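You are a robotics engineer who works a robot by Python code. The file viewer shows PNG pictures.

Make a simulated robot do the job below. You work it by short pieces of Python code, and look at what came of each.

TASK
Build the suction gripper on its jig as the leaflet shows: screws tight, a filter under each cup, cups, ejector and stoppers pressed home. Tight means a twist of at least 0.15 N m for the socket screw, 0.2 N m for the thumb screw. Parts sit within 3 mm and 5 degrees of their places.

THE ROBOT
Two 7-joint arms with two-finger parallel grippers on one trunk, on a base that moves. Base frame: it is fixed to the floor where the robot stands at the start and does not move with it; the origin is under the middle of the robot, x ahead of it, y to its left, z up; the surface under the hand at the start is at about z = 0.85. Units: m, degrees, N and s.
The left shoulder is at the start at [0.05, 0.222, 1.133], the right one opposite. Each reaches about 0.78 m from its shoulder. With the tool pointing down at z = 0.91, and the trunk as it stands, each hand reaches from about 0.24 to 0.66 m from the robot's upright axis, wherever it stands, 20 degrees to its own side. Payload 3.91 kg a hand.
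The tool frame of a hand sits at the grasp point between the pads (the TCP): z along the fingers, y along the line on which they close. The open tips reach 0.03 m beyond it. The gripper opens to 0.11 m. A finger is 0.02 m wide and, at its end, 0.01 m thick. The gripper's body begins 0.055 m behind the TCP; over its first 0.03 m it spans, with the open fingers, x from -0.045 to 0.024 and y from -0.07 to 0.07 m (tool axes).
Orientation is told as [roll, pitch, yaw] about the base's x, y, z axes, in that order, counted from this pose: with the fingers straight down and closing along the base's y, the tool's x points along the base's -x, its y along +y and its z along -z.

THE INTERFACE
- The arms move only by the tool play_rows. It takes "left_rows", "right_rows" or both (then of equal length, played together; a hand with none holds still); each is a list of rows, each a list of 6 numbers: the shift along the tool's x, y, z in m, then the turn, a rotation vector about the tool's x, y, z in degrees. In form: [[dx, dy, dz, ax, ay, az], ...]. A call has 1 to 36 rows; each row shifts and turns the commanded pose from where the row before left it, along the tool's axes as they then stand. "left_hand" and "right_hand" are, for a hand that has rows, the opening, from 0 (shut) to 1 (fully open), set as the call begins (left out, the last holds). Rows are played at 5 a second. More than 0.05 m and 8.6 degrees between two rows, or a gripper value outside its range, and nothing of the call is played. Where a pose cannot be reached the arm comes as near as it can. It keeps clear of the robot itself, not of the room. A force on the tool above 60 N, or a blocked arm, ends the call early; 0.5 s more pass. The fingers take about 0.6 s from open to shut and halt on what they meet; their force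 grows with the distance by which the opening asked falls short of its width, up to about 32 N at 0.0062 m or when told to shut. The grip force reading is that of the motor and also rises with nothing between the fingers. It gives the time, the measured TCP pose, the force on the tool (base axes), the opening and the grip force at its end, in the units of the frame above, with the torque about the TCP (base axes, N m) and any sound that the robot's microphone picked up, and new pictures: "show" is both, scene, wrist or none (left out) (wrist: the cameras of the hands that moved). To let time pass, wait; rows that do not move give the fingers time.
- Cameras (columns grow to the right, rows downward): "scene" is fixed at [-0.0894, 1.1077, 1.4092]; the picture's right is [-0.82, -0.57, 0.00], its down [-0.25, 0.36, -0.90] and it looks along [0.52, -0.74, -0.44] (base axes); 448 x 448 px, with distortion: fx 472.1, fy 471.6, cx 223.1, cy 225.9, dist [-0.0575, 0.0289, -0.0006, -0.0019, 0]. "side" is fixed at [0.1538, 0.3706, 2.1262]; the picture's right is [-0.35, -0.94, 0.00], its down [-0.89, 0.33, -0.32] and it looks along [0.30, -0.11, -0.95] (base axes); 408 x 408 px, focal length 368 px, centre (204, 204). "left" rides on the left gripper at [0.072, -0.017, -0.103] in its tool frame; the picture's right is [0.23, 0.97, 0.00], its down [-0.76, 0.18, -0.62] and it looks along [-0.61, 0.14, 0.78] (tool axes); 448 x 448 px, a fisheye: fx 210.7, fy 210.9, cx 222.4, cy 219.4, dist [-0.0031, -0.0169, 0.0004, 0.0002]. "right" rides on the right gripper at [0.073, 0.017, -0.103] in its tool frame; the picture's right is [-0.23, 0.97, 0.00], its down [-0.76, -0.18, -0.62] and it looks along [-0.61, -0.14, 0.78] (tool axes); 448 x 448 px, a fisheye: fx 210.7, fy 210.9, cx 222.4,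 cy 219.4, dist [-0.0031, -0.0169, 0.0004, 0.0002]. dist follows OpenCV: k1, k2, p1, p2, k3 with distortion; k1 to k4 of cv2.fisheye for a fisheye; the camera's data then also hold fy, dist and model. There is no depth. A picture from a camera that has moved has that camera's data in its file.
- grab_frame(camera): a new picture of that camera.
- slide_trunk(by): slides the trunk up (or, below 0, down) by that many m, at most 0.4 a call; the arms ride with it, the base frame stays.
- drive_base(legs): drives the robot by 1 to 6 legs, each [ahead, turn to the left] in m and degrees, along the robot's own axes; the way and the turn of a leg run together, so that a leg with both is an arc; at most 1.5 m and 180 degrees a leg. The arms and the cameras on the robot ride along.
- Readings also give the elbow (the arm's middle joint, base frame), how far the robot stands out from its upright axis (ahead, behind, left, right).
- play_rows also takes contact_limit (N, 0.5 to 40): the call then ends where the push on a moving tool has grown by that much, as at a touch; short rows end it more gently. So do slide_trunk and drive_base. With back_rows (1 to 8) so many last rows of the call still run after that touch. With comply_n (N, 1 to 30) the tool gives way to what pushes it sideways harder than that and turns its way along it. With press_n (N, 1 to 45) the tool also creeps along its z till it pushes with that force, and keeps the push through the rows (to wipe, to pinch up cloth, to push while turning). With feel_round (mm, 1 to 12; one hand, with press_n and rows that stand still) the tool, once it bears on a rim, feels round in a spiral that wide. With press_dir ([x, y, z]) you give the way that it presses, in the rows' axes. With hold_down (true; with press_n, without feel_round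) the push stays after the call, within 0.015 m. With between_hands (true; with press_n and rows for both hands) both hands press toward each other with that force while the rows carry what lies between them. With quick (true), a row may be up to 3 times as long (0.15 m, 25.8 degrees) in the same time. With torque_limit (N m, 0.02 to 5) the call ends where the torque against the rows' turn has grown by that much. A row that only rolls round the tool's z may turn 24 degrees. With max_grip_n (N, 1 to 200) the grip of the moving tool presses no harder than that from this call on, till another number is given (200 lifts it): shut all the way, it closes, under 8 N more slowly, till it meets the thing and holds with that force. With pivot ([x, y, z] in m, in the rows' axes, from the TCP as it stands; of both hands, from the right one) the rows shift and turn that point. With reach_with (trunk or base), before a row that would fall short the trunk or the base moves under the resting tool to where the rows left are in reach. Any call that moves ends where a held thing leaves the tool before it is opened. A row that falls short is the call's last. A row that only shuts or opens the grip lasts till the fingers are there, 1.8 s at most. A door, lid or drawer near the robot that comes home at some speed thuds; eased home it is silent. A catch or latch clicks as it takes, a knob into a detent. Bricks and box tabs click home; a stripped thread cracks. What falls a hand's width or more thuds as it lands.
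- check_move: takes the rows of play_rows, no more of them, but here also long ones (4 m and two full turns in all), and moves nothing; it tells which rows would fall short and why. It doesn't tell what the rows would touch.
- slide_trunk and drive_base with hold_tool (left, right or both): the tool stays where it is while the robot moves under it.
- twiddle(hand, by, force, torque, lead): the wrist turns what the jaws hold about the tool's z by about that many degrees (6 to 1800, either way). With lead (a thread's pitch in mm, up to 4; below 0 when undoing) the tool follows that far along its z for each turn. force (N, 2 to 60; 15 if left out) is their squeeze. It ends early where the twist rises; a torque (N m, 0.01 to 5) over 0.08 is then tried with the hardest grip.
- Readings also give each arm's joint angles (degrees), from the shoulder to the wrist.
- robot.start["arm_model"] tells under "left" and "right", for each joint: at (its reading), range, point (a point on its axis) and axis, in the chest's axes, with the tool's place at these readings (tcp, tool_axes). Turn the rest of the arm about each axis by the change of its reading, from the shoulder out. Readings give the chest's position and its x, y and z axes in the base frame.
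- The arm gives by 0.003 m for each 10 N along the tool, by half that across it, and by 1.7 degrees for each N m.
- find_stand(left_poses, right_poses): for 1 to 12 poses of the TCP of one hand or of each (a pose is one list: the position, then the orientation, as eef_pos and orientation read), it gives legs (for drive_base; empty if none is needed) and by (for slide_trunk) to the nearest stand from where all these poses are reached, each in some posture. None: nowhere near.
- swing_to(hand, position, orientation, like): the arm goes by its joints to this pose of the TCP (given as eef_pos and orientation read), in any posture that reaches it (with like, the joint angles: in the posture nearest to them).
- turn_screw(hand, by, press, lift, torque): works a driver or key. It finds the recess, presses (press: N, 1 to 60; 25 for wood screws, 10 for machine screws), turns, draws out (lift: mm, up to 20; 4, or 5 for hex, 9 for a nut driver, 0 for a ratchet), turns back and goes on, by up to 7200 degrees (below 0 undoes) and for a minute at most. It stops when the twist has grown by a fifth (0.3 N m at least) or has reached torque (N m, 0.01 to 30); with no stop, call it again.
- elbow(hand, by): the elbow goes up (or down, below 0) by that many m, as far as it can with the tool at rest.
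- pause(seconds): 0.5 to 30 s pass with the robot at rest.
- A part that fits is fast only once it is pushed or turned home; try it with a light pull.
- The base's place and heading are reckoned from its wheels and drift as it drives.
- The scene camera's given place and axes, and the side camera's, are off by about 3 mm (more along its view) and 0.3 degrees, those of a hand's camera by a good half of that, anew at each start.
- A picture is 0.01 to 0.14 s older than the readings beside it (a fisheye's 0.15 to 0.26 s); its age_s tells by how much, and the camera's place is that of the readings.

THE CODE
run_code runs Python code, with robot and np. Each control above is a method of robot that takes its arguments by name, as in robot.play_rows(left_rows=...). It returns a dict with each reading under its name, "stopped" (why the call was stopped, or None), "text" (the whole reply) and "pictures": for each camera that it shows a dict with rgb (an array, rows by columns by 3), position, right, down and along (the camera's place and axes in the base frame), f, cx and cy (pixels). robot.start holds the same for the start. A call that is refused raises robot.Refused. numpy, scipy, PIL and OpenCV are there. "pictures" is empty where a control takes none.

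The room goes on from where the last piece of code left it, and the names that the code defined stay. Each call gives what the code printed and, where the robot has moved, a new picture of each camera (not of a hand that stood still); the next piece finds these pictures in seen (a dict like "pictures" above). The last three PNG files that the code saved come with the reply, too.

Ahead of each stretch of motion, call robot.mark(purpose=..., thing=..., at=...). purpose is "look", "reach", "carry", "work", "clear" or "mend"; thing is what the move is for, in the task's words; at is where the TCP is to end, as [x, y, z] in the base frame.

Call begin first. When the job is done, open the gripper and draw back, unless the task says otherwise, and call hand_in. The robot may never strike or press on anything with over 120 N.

Request:
begin()

```text
The code runs in /workdir/runs/start0.
time_s: 0.0
left_eef_pos: [0.3257, 0.3468, 1.1754]
left_orientation: [0.1, -0.1, 0.0]
left_wrist_force: [-0.1, 0.4, -0.6]
left_ft_torque: [0.03, 0.0, -0.02]
left_finger_gap: 0.1101
left_grasp_force: 0.1
left_joint angles: [0.5, 124.8, 23.1, 106.7, 130.5, -98.8, 27.1]
left_elbow: [0.0671, 0.4643, 1.309]
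right_eef_pos: [0.3409, -0.0019, 1.1958]
right_orientation: [0.0, 0.0, -0.1]
right_wrist_force: [-1.2, 0.4, -0.5]
right_ft_torque: [0.01, -0.01, 0.01]
right_finger_gap: 0.11
right_grasp_force: 0.0
right_joint angles: [113.1, 10.5, -67.3, 89.3, -65.2, 115.2, -90.8]
right_elbow: [0.3178, -0.2576, 1.2576]
trunk travel left (down, up): [-0.375, 0.107]
robot x, y, heading: [0.0005, 0.0008, 0.2]
stands out: [0.394, 0.293, 0.536, 0.322]
chest position: [0.0013, 0.0002, 1.1334]
chest axes: [[1.0, 0.0, 0.0], [0.0, 1.0, 0.0], [0.0, 0.0, 1.0]]
at 0 s; pictures: scene, right, left, side
```

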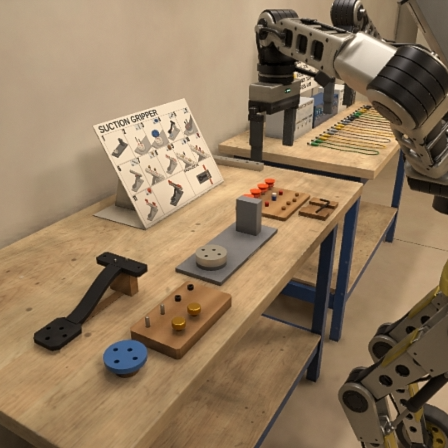

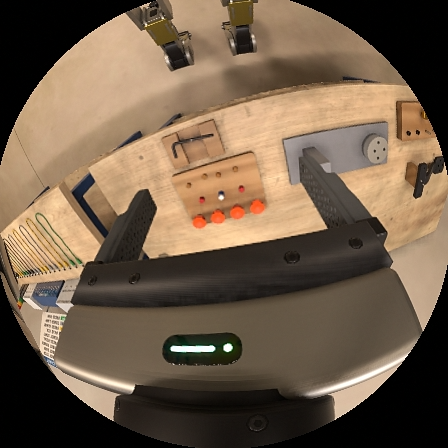

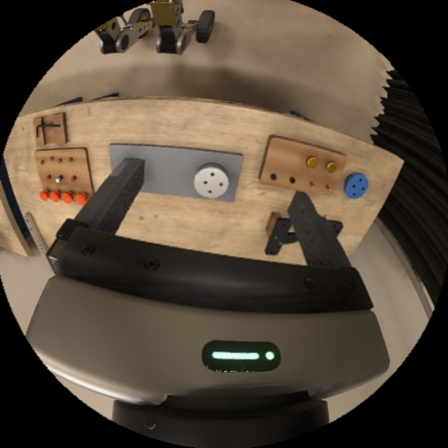

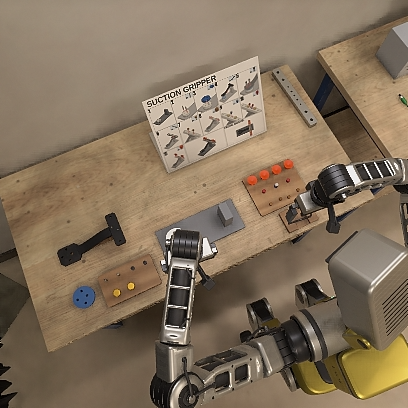

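```python
import numpy as np, cv2, os
from PIL import Image
print(os.getcwd())
print(robot.start.keys())
print(robot.start['arm_model'])
P=robot.start['pictures']
for k,v in P.items():
    print(k,{kk:(vv if kk!='rgb' else vv.shape) for kk,vv in v.items()})
def crop(img,x0,y0,x1,y1,s,name,interp=cv2.INTER_CUBIC):
    c=np.asarray(img)[y0:y1,x0:x1]
    c=cv2.resize(c,None,fx=s,fy=s,interpolation=interp)
    Image.fromarray(c).save(name)
crop(P['scene']['rgb'],85,90,235,235,7,'a.png')
crop(P['side']['rgb'],135,50,275,180,7,'b.png')
```

```text
/workdir/runs/start0
dict_keys(['stopped', 'text', 'time_s', 'left_eef_pos', 'left_orientation', 'left_wrist_force', 'left_ft_torque', 'left_finger_gap', 'left_grasp_force', 'left_joint angles', 'left_elbow', 'right_eef_pos', 'right_orientation', 'right_wrist_force', 'right_ft_torque', 'right_finger_gap', 'right_grasp_force', 'right_joint angles', 'right_elbow', 'trunk travel left (down, up)', 'robot x, y, heading', 'stands out', 'chest position', 'chest axes', 'pictures', 'arm_model'])
{'left': {'at': [0.49, 124.79, 23.09, 106.66, 130.45, -98.76, 27.07], 'range': [[-66.0, 170.0], [-23.0, 147.0], [-147.0, 147.0], [2.0, 144.0], [-164.0, 164.0], [-115.0, 115.0], [-172.0, 172.0]], 'point': [[0.05, 0.1578, 0.0], [0.05, 0.2222, 0.0], [0.0496, 0.2956, 0.0509], [0.0669, 0.4622, 0.1764], [0.1532, 0.4352, 0.2033], [0.3255, 0.3471, 0.2331], [0.3255, 0.3471, 0.1781]], 'axis': [[0.0, -1.0, 0.0], [1.0, 0.0, 0.0085], [0.0048, -0.8212, -0.5706], [0.3985, 0.5249, -0.7521], [-0.88, 0.4498, -0.1523], [-0.4552, -0.8904, 0.0], [-0.0001, 0.0001, 1.0]], 'slides': [False, False, False, False, False, False, False], 'tcp': [0.3255, 0.347, 0.0431], 'tool_axes': [[-1.0, 0.0001, -0.0001], [0.0001, 1.0, -0.0001], [0.0001, -0.0001, -1.0]]}, 'right': {'at': [113.05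, 10.48, -67.27, 89.31, -65.17, 115.16, -90.83], 'range': [[-66.0, 170.0], [-23.0, 147.0], [-147.0, 147.0], [2.0, 144.0], [-164.0, 164.0], [-115.0, 115.0], [-172.0, 172.0]], 'point': [[0.05, -0.1578, 0.0], [0.05, -0.2222, 0.0], [0.1308, -0.2385, 0.0344], [0.3193, -0.2582, 0.123], [0.3387, -0.1787, 0.1699], [0.3414, -0.0016, 0.2533], [0.3414, -0.0015, 0.1983]], 'axis': [[0.0, -1.0, 0.0], [0.3916, 0.0, -0.9201], [0.9048, -0.1819, 0.3851], [-0.4259, -0.38, 0.8211], [0.014, 0.9047, 0.4259], [-0.9999, 0.0155, 0.0], [0.0001, 0.0008, -1.0]], 'slides': [False, False, False, False, False, False, False], 'tcp': [0.3414, -0.0014, 0.0633], 'tool_axes': [[-1.0, 0.0009, -0.0001], [0.0009, 1.0, 0.0008], [0.0001, 0.0008, -1.0]]}}
scene {'position': array([-0.0894,  1.1077,  1.4092]), 'right': array([-0.8189, -0.5739,  0.    ]), 'down': array([-0.2514,  0.3587, -0.899 ]), 'along': array([ 0.5159, -0.7362, -0.438 ]), 'f': 472.1, 'cx': 223.1, 'cy': 225.9, 'fy': 471.6, 'dist': array([-0.0575,  0.0289, -0.0006, -0.0019,  0.    ]), 'model': 'radial', 'age_s': 0.041, 'rgb': (448, 448, 3)}
right {'position': array([0.2686, 0.0156, 1.2984]), 'right': array([2.274e-01, 9.738e-01, 7.000e-04]), 'down': array([ 0.7621, -0.1784,  0.6224]), 'along': array([ 0.6062, -0.1409, -0.7827]), 'f': 210.7, 'cx': 222.4, 'cy': 219.4, 'fy': 210.9, 'dist': array([-0.0031, -0.0169,  0.0004,  0.0002]), 'model': 'fisheye', 'age_s': 0.177, 'rgb': (448, 448, 3)}
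left {'position': array([0.2531, 0.3304, 1.2803]), 'right': array([-0.227,  0.974, -0.001]), 'down': array([0.7613, 0.178 , 0.6235]), 'along': array([ 0.6075,  0.1407, -0.7817]), 'f': 210.7, 'cx': 222.4, 'cy': 219.4, 'fy': 210.9, 'dist': array([-0.0031, -0.0169,  0.0004,  0.0002]), 'model': 'fisheye', 'age_s': 0.24, 'rgb': (448, 448, 3)}
side {'position': array([0.1538, 0.3706, 2.1262]), 'right': array([-0.3455, -0.9384,  0.    ]), 'down': array([-0.8885,  0.3271, -0.3218]), 'along': array([ 0.302 , -0.1112, -0.9468]), 'f': 368.4, 'cx': 204.0, 'cy': 204.0, 'age_s': 0.016, 'rgb': (408, 408, 3)}
at 0 s; pictures: a.png, b.png
```

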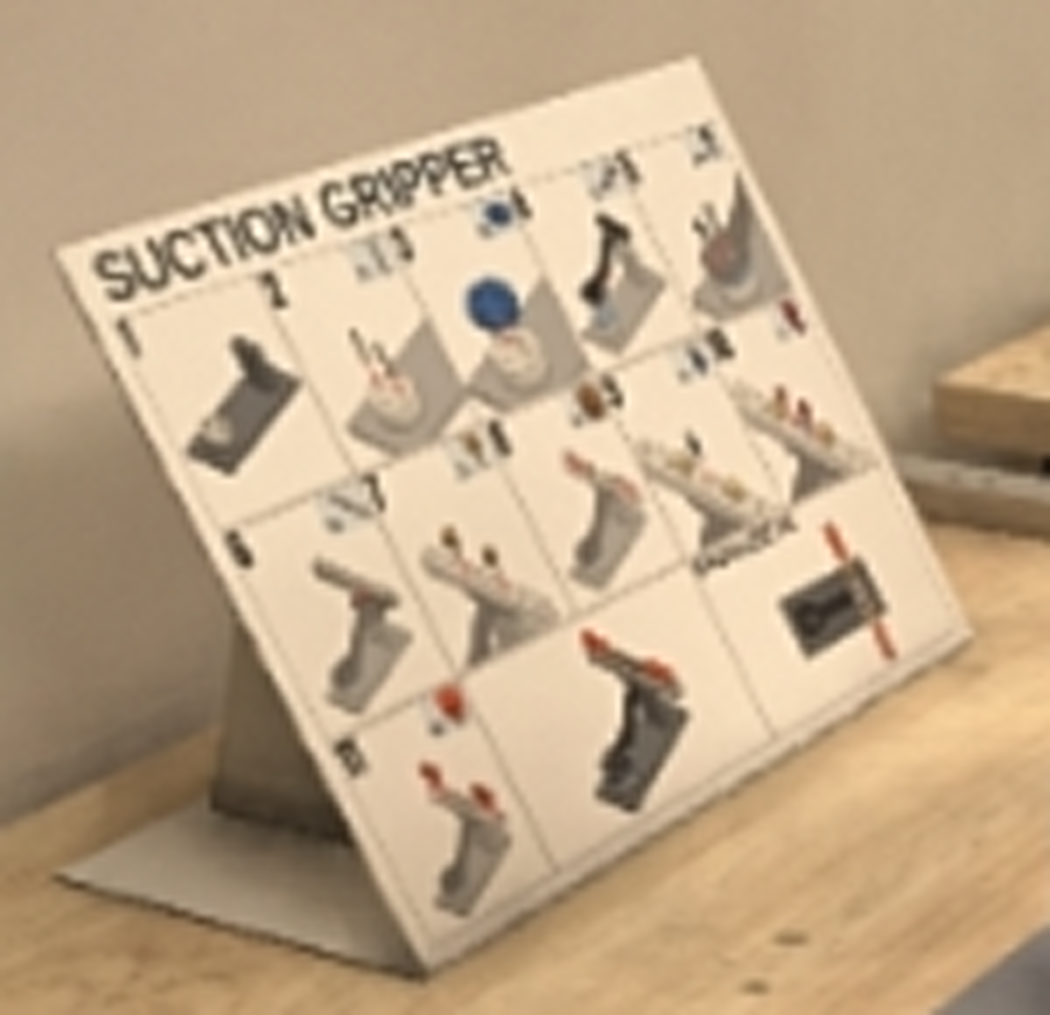

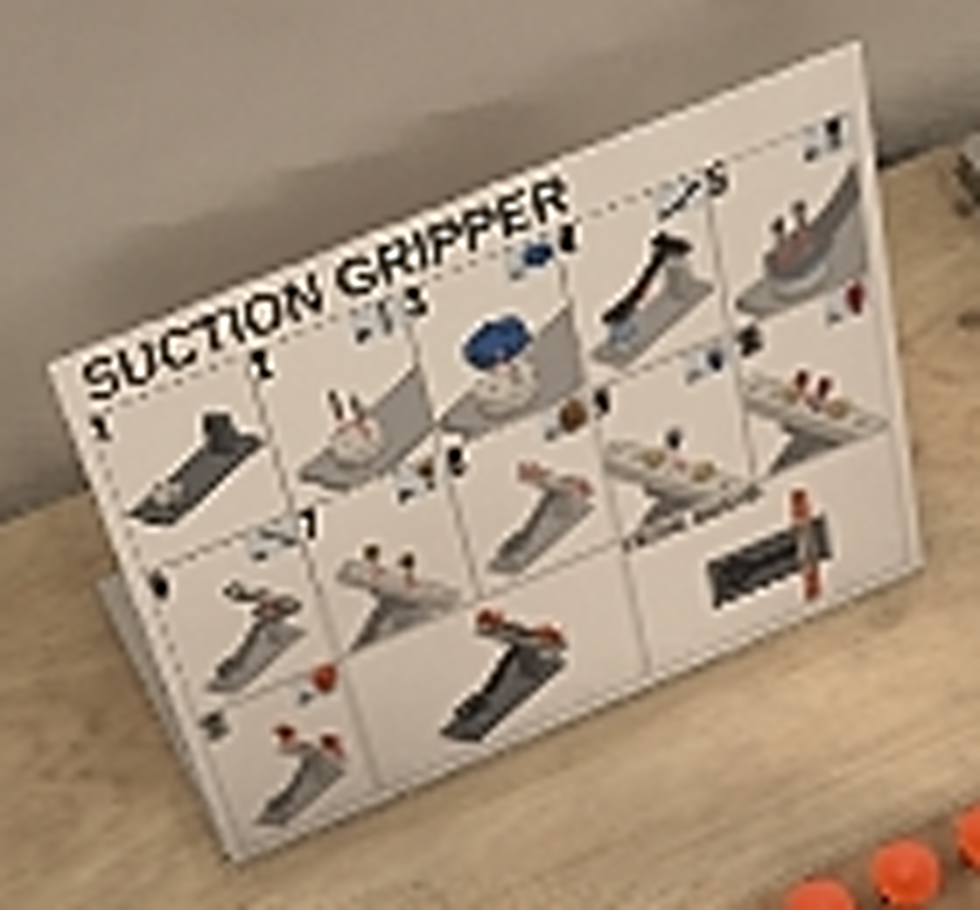

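```python
src=r'''
import numpy as np, cv2
from PIL import Image
from scipy.spatial.transform import Rotation as Rot
def camR(c): return np.array([c['right'],c['down'],c['along']],float)
def proj(c,X):
    X=np.atleast_2d(np.asarray(X,float)); p=(X-c['position'])@camR(c).T
    fx=c['f']; fy=c.get('fy',fx); m=c.get('model')
    if m=='fisheye':
        r=np.hypot(p[:,0],p[:,1]); th=np.arctan2(r,p[:,2]); k=c['dist']
        td=th*(1+k[0]*th**2+k[1]*th**4+k[2]*th**6+k[3]*th**8)
        s=td/np.maximum(r,1e-12); x=p[:,0]*s; y=p[:,1]*s
    else:
        x=p[:,0]/p[:,2]; y=p[:,1]/p[:,2]
        if m=='radial':
            k1,k2,p1,p2,k3=c['dist']; r2=x*x+y*y; a=1+k1*r2+k2*r2**2+k3*r2**3
            x,y=x*a+2*p1*x*y+p2*(r2+2*x*x), y*a+p1*(r2+2*y*y)+2*p2*x*y
    return np.stack([fx*x+c['cx'],fy*y+c['cy']],1)
def ray(c,uv):
    uv=np.atleast_2d(np.asarray(uv,float)); fx=c['f']; fy=c.get('fy',fx); m=c.get('model')
    x=(uv[:,0]-c['cx'])/fx; y=(uv[:,1]-c['cy'])/fy
    if m=='fisheye':
        td=np.hypot(x,y); th=td.copy(); k=c['dist']
        for i in range(30): th=td/(1+k[0]*th**2+k[1]*th**4+k[2]*th**6+k[3]*th**8)
        s=np.sin(th)/np.maximum(td,1e-12); d=np.stack([x*s,y*s,np.cos(th)],1)
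    else:
        if m=='radial':
            k1,k2,p1,p2,k3=c['dist']; x0,y0=x.copy(),y.copy()
            for i in range(30):
                r2=x*x+y*y; a=1+k1*r2+k2*r2**2+k3*r2**3
                x,y=(x0-2*p1*x*y-p2*(r2+2*x*x))/a,(y0-p1*(r2+2*y*y)-2*p2*x*y)/a
        d=np.stack([x,y,np.ones_like(x)],1)
    d=d@camR(c); return d/np.linalg.norm(d,axis=1)[:,None]
def onz(c,uv,z):
    d=ray(c,uv); t=(z-c['position'][2])/d[:,2]; return c['position']+d*t[:,None]
def tri(obs):
    A=np.zeros((3,3)); b=np.zeros(3)
    for c,uv in obs:
        d=ray(c,uv)[0]; M=np.eye(3)-np.outer(d,d); A+=M; b+=M@c['position']
    X=np.linalg.solve(A,b)
    return X,[np.round(proj(c,X)[0]-np.array(uv),2) for c,uv in obs]
def crop(img,x0,y0,x1,y1,s,name=None,grid=0,gamma=1.0):
    if isinstance(img,dict): img=img['rgb']
    c=np.asarray(img)[y0:y1,x0:x1].astype(np.float32)
    c=cv2.resize(c,None,fx=s,fy=s,interpolation=cv2.INTER_CUBIC)
    c=(255*np.clip(c/255,0,1)**gamma).astype(np.uint8).copy()
    if grid:
        for x in range((x0//grid+1)*grid,x1,grid):
            X=int((x-x0+0.5)*s); cv2.line(c,(X,0),(X,8),(0,255,255),1); cv2.putText(c,str(x),(X-12,20),0,0.4,(0,255,255),1)
            for y in range((y0//grid+1)*grid,y1,grid):
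                Y=int((y-y0+0.5)*s); cv2.circle(c,(X,Y),1,(0,255,255),-1)
        for y in range((y0//grid+1)*grid,y1,grid):
            Y=int((y-y0+0.5)*s); cv2.line(c,(0,Y),(8,Y),(0,255,255),1); cv2.putText(c,str(y),(10,Y+4),0,0.4,(0,255,255),1)
    if name: Image.fromarray(c).save(name)
    return c
def warp(c,o,ex,ey,w,h,ppm,gamma=1.0):
    # plane view: pixel (i,j) -> o+ex*i/ppm+ey*j/ppm
    I,J=np.meshgrid(np.arange(w),np.arange(h))
    X=np.asarray(o)+I.reshape(-1,1)*np.asarray(ex)/ppm+J.reshape(-1,1)*np.asarray(ey)/ppm
    uv=proj(c,X).astype(np.float32)
    im=cv2.remap(np.asarray(c['rgb']).astype(np.float32),uv[:,0].reshape(h,w),uv[:,1].reshape(h,w),cv2.INTER_CUBIC)
    return (255*np.clip(im/255,0,1)**gamma).astype(np.uint8)
def top(c,x0,x1,y0,y1,z,ppm,name=None,grid=0.01,gamma=1.0):
    # up = +x, left = +y
    w=int(round((y1-y0)*ppm)); h=int(round((x1-x0)*ppm))
    im=warp(c,[x1,y1,z],[0,-1,0],[-1,0,0],w,h,ppm,gamma).copy()
    if grid:
        xs=np.arange(np.ceil(x0/grid),np.floor(x1/grid)+1)*grid; ys=np.arange(np.ceil(y0/grid),np.floor(y1/grid)+1)*grid
        st=max(1,int(np.ceil(40/(grid*ppm))))
        for n,x in enumerate(xs):
            J=int(round((x1-x)*ppm))
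            if n%st==0: cv2.putText(im,'%.0f'%(x*1000),(2,J+4),0,0.4,(0,255,255),1)
            for y in ys: cv2.circle(im,(int(round((y1-y)*ppm)),J),1,(0,255,255),-1)
        for n,y in enumerate(ys):
            if n%st==0: cv2.putText(im,'%.0f'%(y*1000),(int(round((y1-y)*ppm))-12,12),0,0.4,(0,255,255),1)
    if name: Image.fromarray(im).save(name)
    return im
def save(im,name): Image.fromarray(np.ascontiguousarray(im)).save(name)
R0=np.diag([-1.,1,-1])
def o2R(o): return Rot.from_euler('xyz',o,degrees=True).as_matrix()@R0
def R2o(R): return Rot.from_matrix(R@R0.T).as_euler('xyz',degrees=True)
'''
open('h.py','w').write(src); exec(src)
def grab(cam,n=1):
    fs=[robot.grab_frame(camera=cam) for i in range(n)]
    ps=[f['pictures'][cam] if 'pictures' in f else f for f in fs]
    c=dict(ps[-1]); c['rgb']=np.mean([p['rgb'].astype(np.float32) for p in ps],0); return c
f=robot.grab_frame(camera='scene'); print(f.keys()); print(f.get('text'))
S0={k:grab(k,8) for k in ['scene','side','left','right']}
crop(S0['scene'],20,235,250,395,5,'a.png',20)
crop(S0['scene'],165,150,355,290,6,'b.png',20)
crop(S0['right'],150,105,290,245,7,'c.png',20)
```

```text
dict_keys(['stopped', 'text', 'taken', 'pictures'])
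taken
at 0 s; pictures: a.png, b.png, c.png
```

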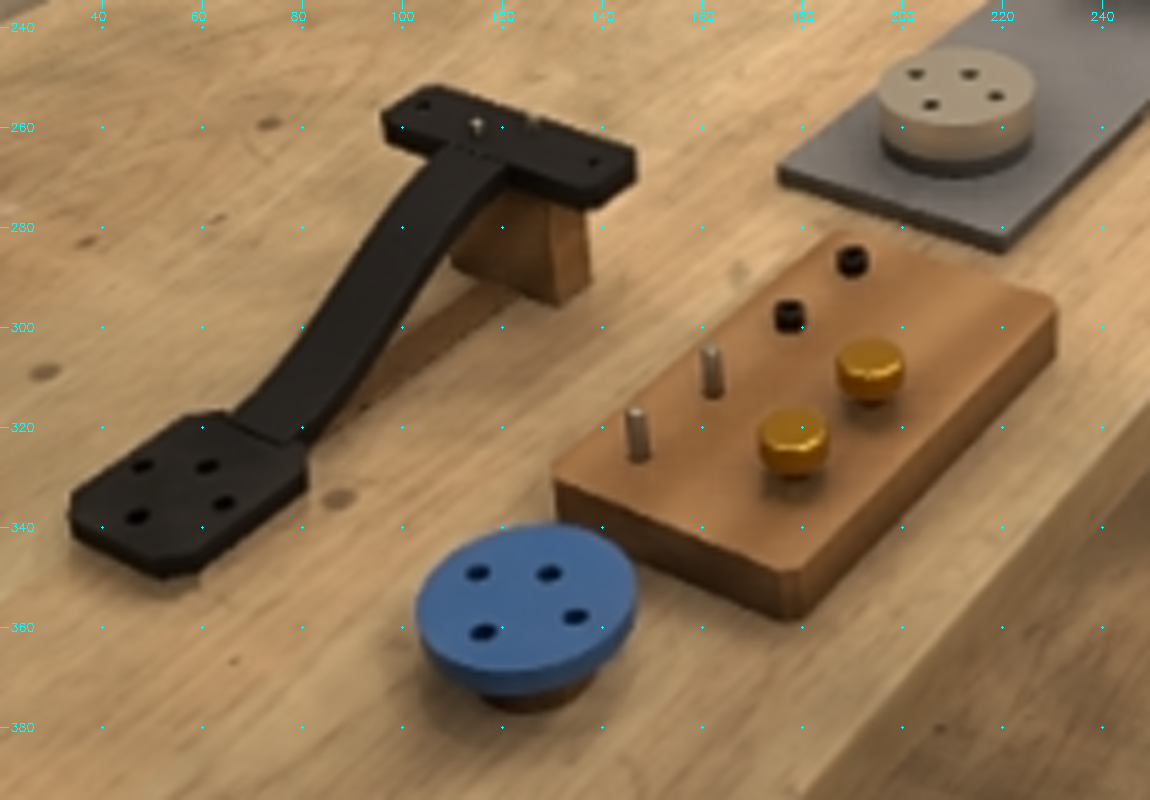

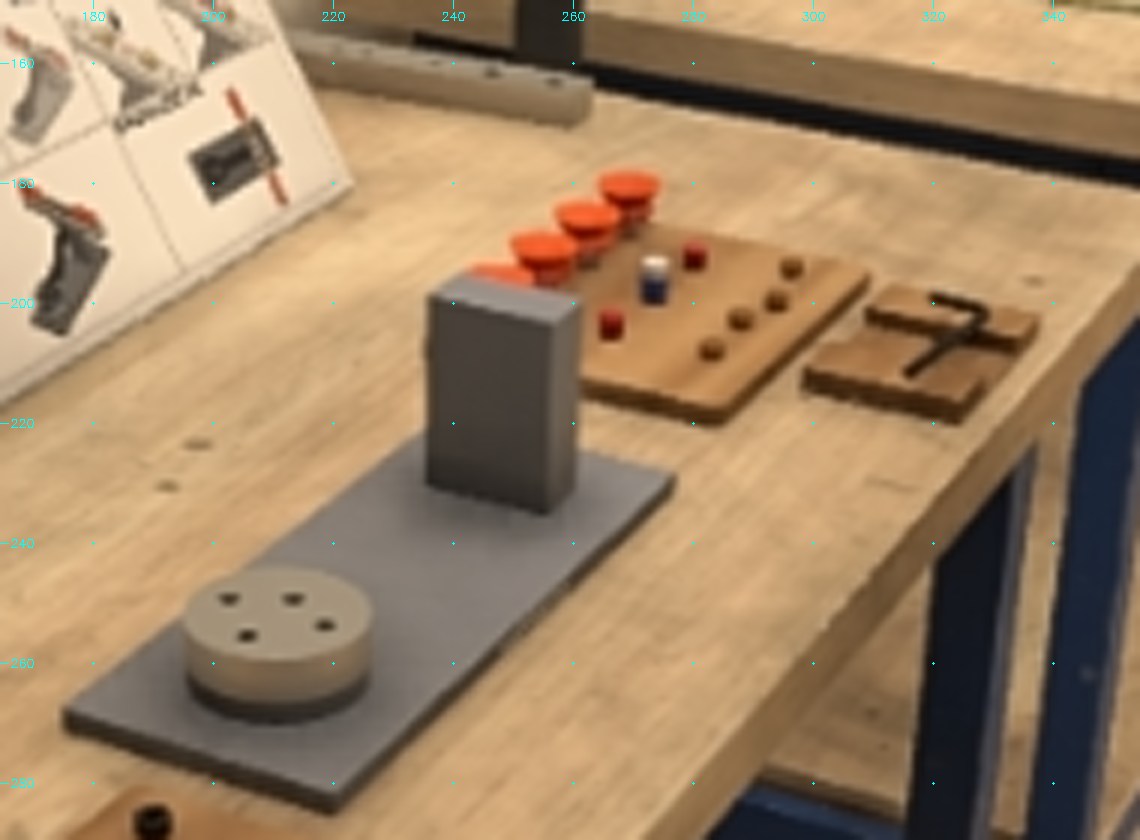

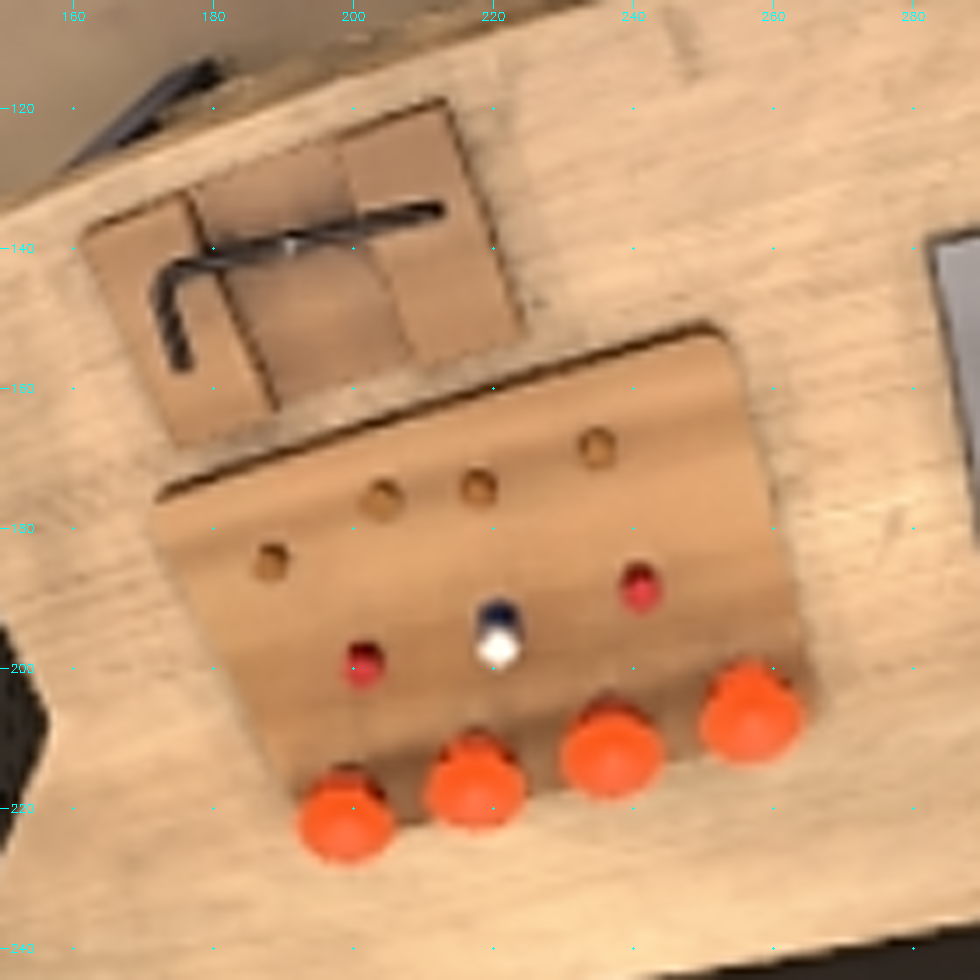

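```python
sc,sd=S0['scene'],S0['side']
def px(x0,y0,s,X,Y): return (x0+X/s-0.5,y0+Y/s-0.5)
cs=[px(85,90,7,*p) for p in [(55,247),(695,55),(975,635),(428,975)]]
cd=[px(135,50,7,*p) for p in [(47,365),(857,40),(925,565),(237,862)]]
LC=[]
for a,b in zip(cs,cd):
    X,e=tri([(sc,a),(sd,b)]); print(X.round(4),e); LC.append(X)
LC=np.array(LC)
ex=LC[1]-LC[0]+LC[2]-LC[3]; ey=LC[3]-LC[0]+LC[2]-LC[1]; W=np.linalg.norm(ex)/2;H=np.linalg.norm(ey)/2; ex/=2*W; ey/=2*H
print(W,H,ex,ey,np.cross(ey,ex))
a=warp(sc,LC[0],ex,ey,int(W*3500),int(H*3500),3500); b=warp(sd,LC[0],ex,ey,int(W*3500),int(H*3500),3500)
save(a,'a.png'); save(b,'b.png')
top(sd,0.25,0.9,-0.35,0.8,0.85,1200,'c.png',0.05)
```

```text
[0.8705 0.321  1.1153] [array([0.06, 0.  ]), array([-0.03, -0.03])]
[ 0.9109 -0.0974  1.1148] [array([0.11, 0.01]), array([-0.08, -0.06])]
[ 0.7623 -0.1138  0.8539] [array([0.37, 0.08]), array([-0.23, -0.21])]
[0.7242 0.3042 0.8523] [array([0.35, 0.09]), array([-0.19, -0.15])]
0.4200663653175418 0.3010627882050803 [ 0.09345233 -0.99562273  0.00142537] [-0.48975215 -0.05495949 -0.87012774] [-0.8663973  -0.08061739  0.49274447]
at 0 s; pictures: a.png, b.png, c.png
```

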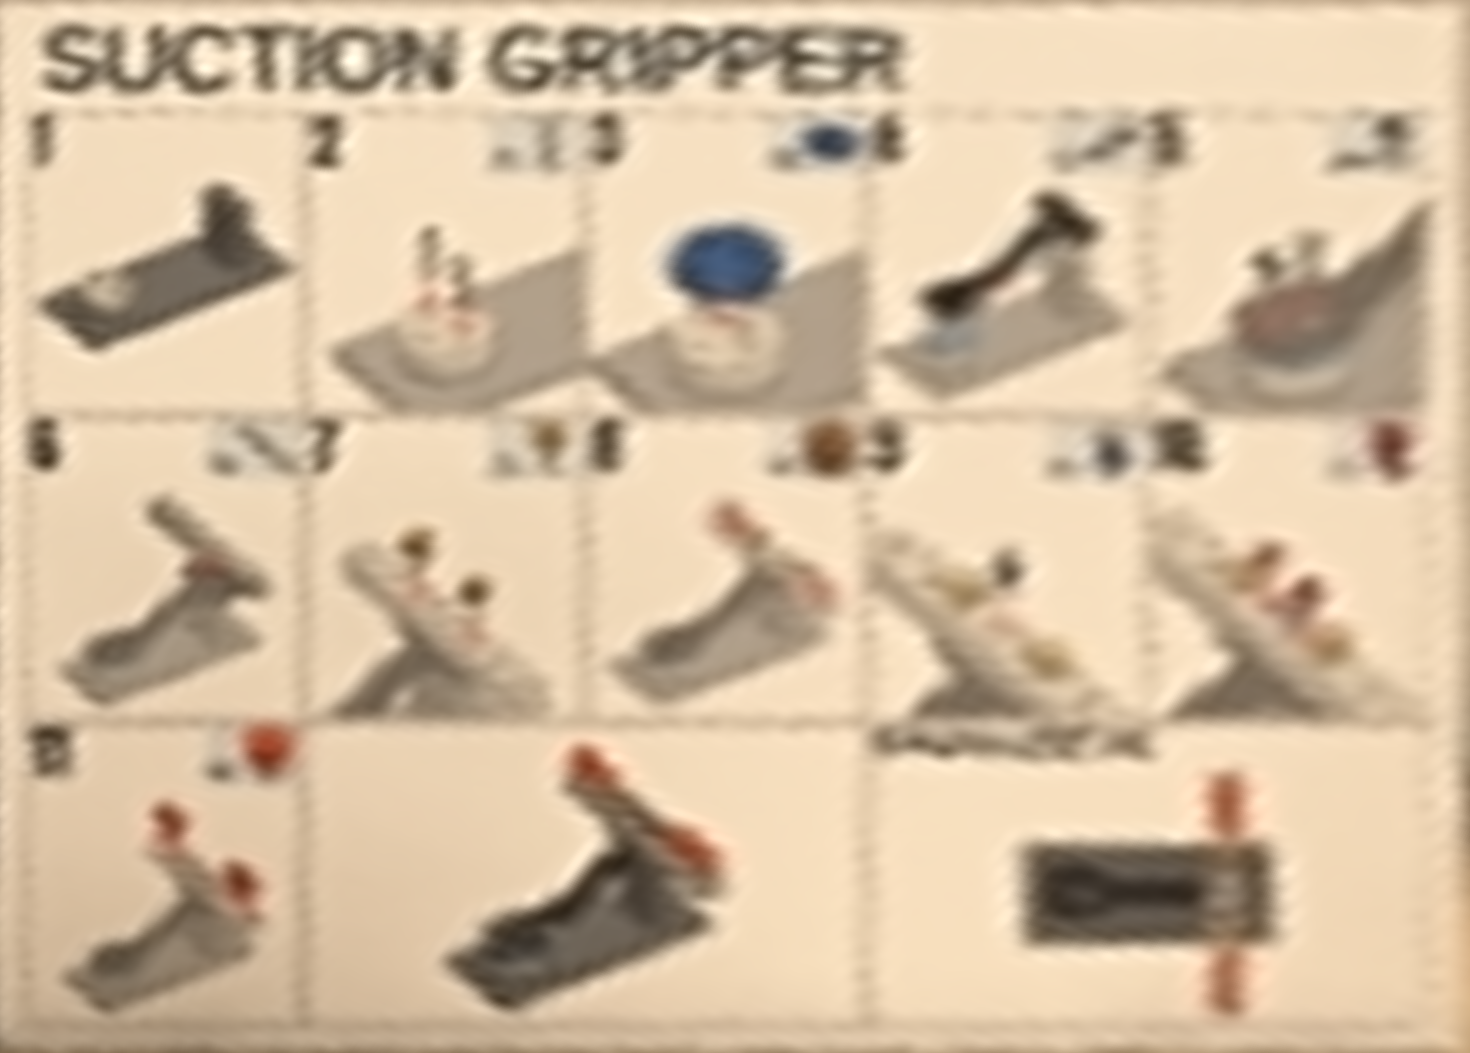

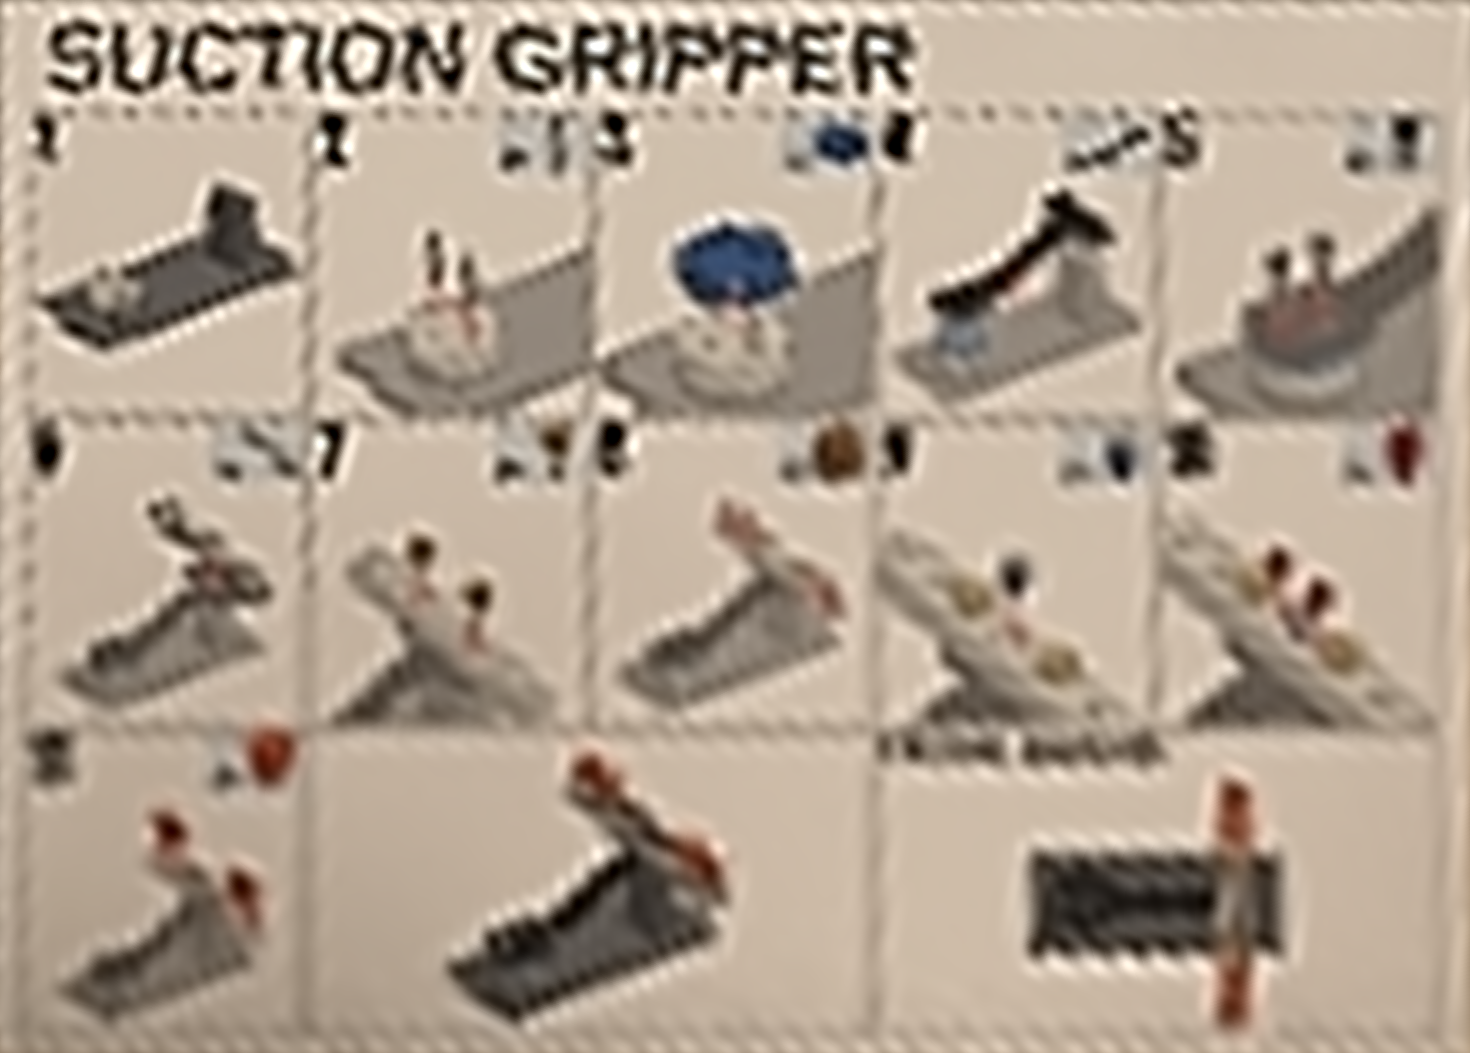

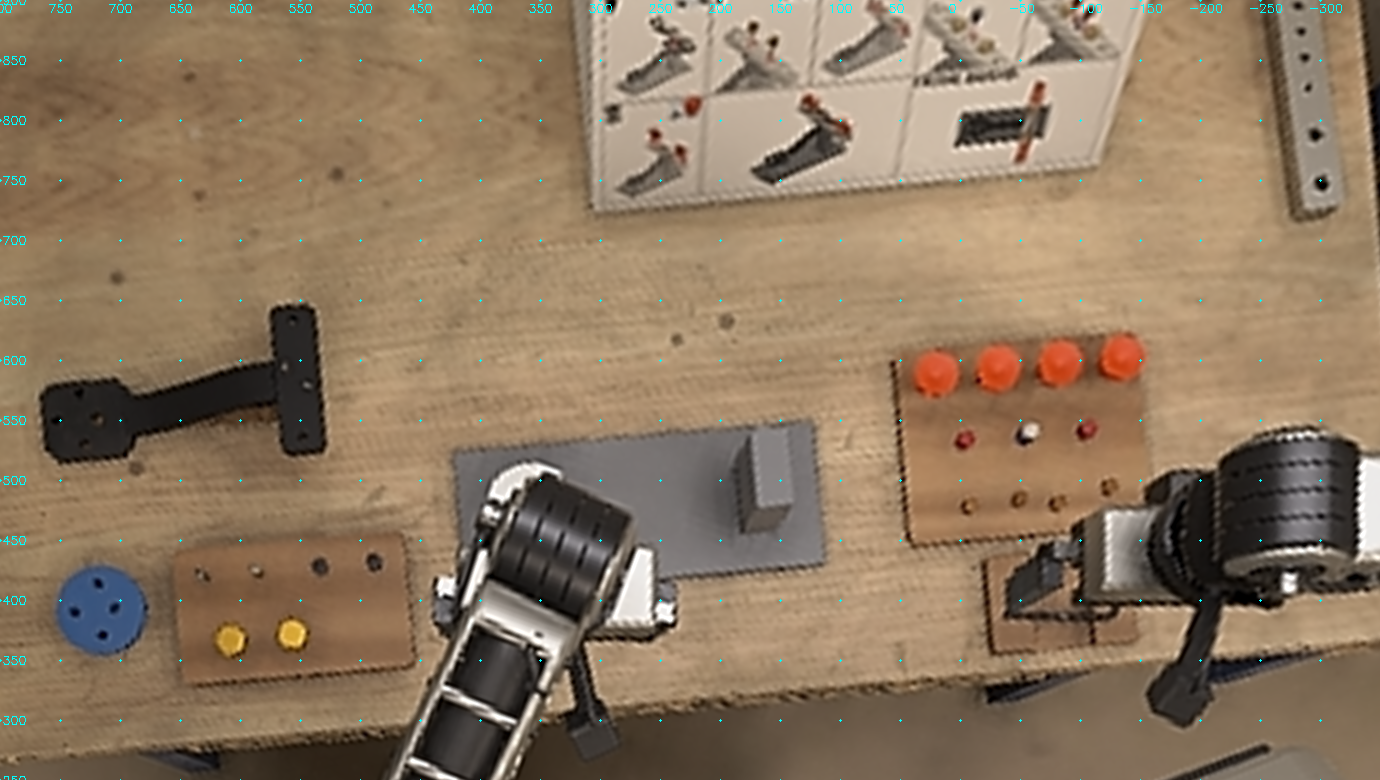

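```python
L0,Rr0=S0['left'],S0['right']
top(Rr0,-0.2,0.6,-0.5,0.5,0.08,900,'a.png',0.05)
top(L0,0.28,0.6,0.08,0.8,0.88,2000,'b.png',0.02)
top(sd,0.6,1.1,-0.6,-0.1,0.87,2000,'c.png',0.02)
for nm,kw in [('arm',dict(left_poses=[[0.56,0.66,0.9,0,0,90],[0.39,0.71,0.9,0,0,0],[0.47,0.36,0.92,0,0,0]])),
              ('bar',dict(right_poses=[[0.85,-0.28,0.88,0,0,0]])),
              ('bar30',dict(right_poses=[[0.85,-0.28,0.88,0,-30,0]]))]:
    try:
        r=robot.find_stand(**kw); print(nm,r['text'])
    except Exception as e: print(nm,e)
```

```text
arm legs: [[0.0, -90.0], [-0.375, 0.0], [0.0, 75.0]]
by: 0.0
bar legs: [[0.0, -76.0], [0.3092, 0.0], [0.0, 166.0]]
by: 0.0
bar30 legs: [[0.0, -63.4], [0.1677, 0.0], [0.0, 123.4]]
by: -0.1
at 0 s; pictures: scene, side, a.png, b.png, c.png
```

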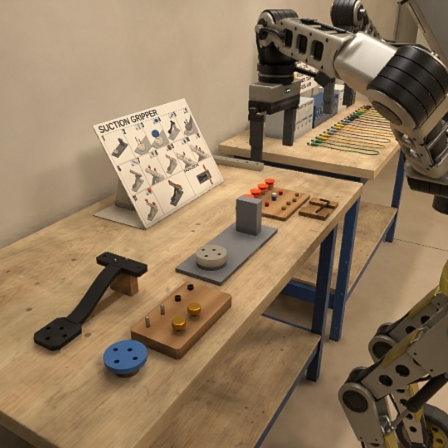

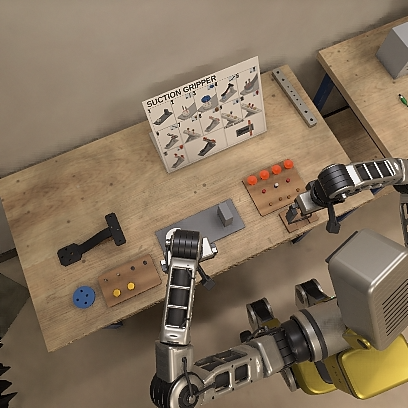

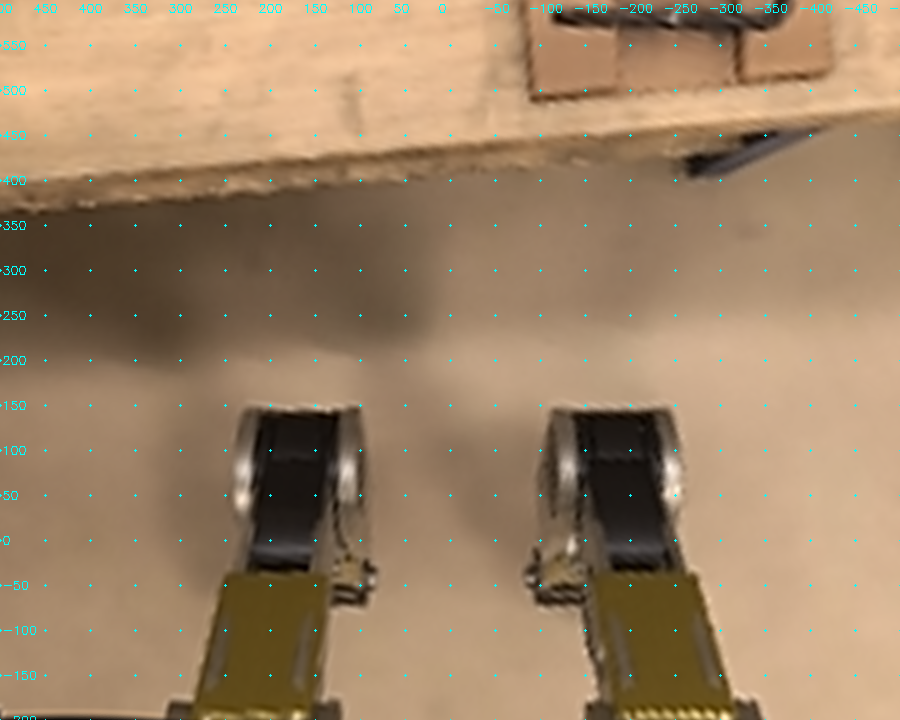

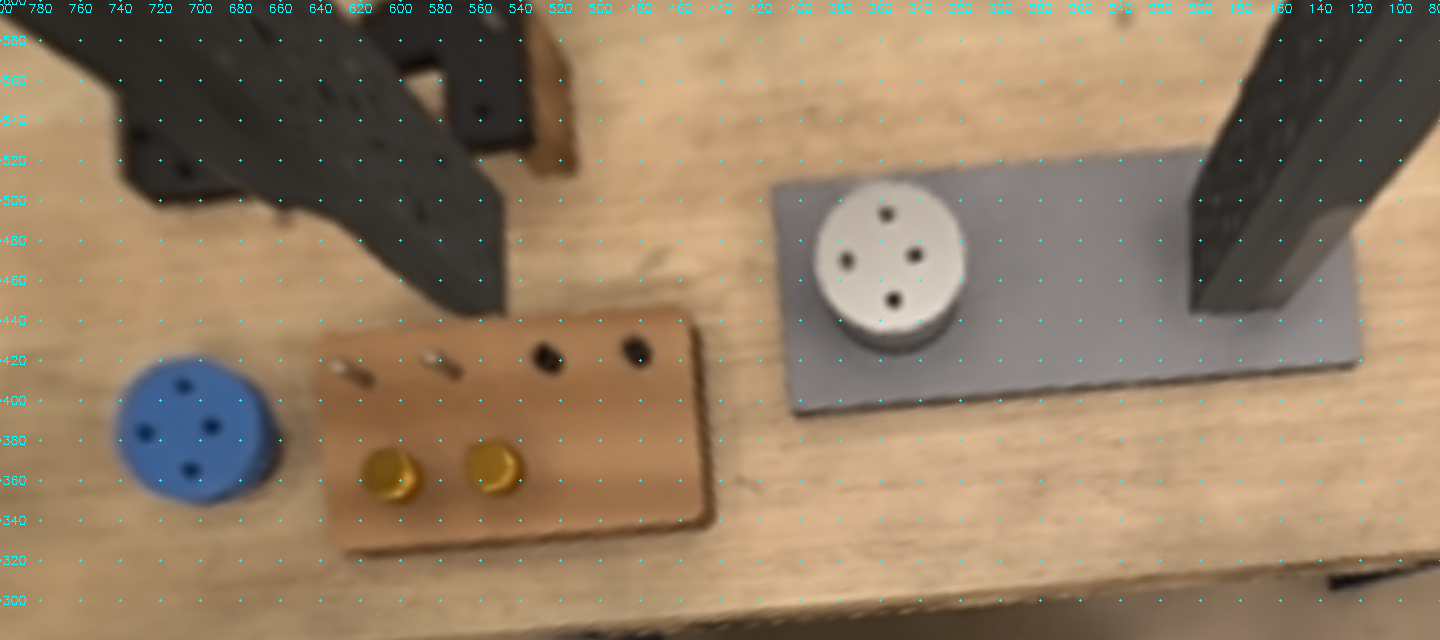

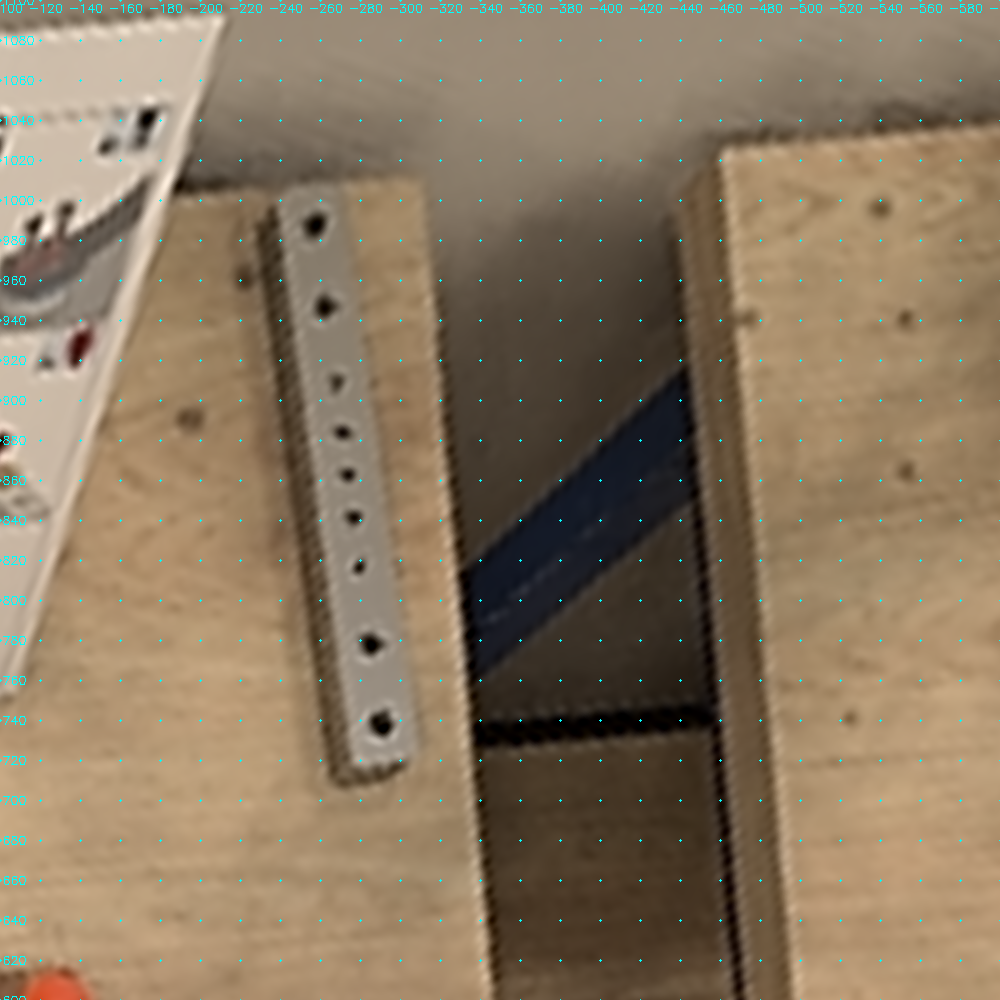

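```python
crop(sc,290,100,448,448,3,'a.png',20,0.7)
crop(sd,220,200,408,408,5,'b.png',20,0.7)
crop(L0,80,0,260,110,6,'c.png',20,0.7)
```

```text
at 0 s; pictures: a.png, b.png, c.png
```

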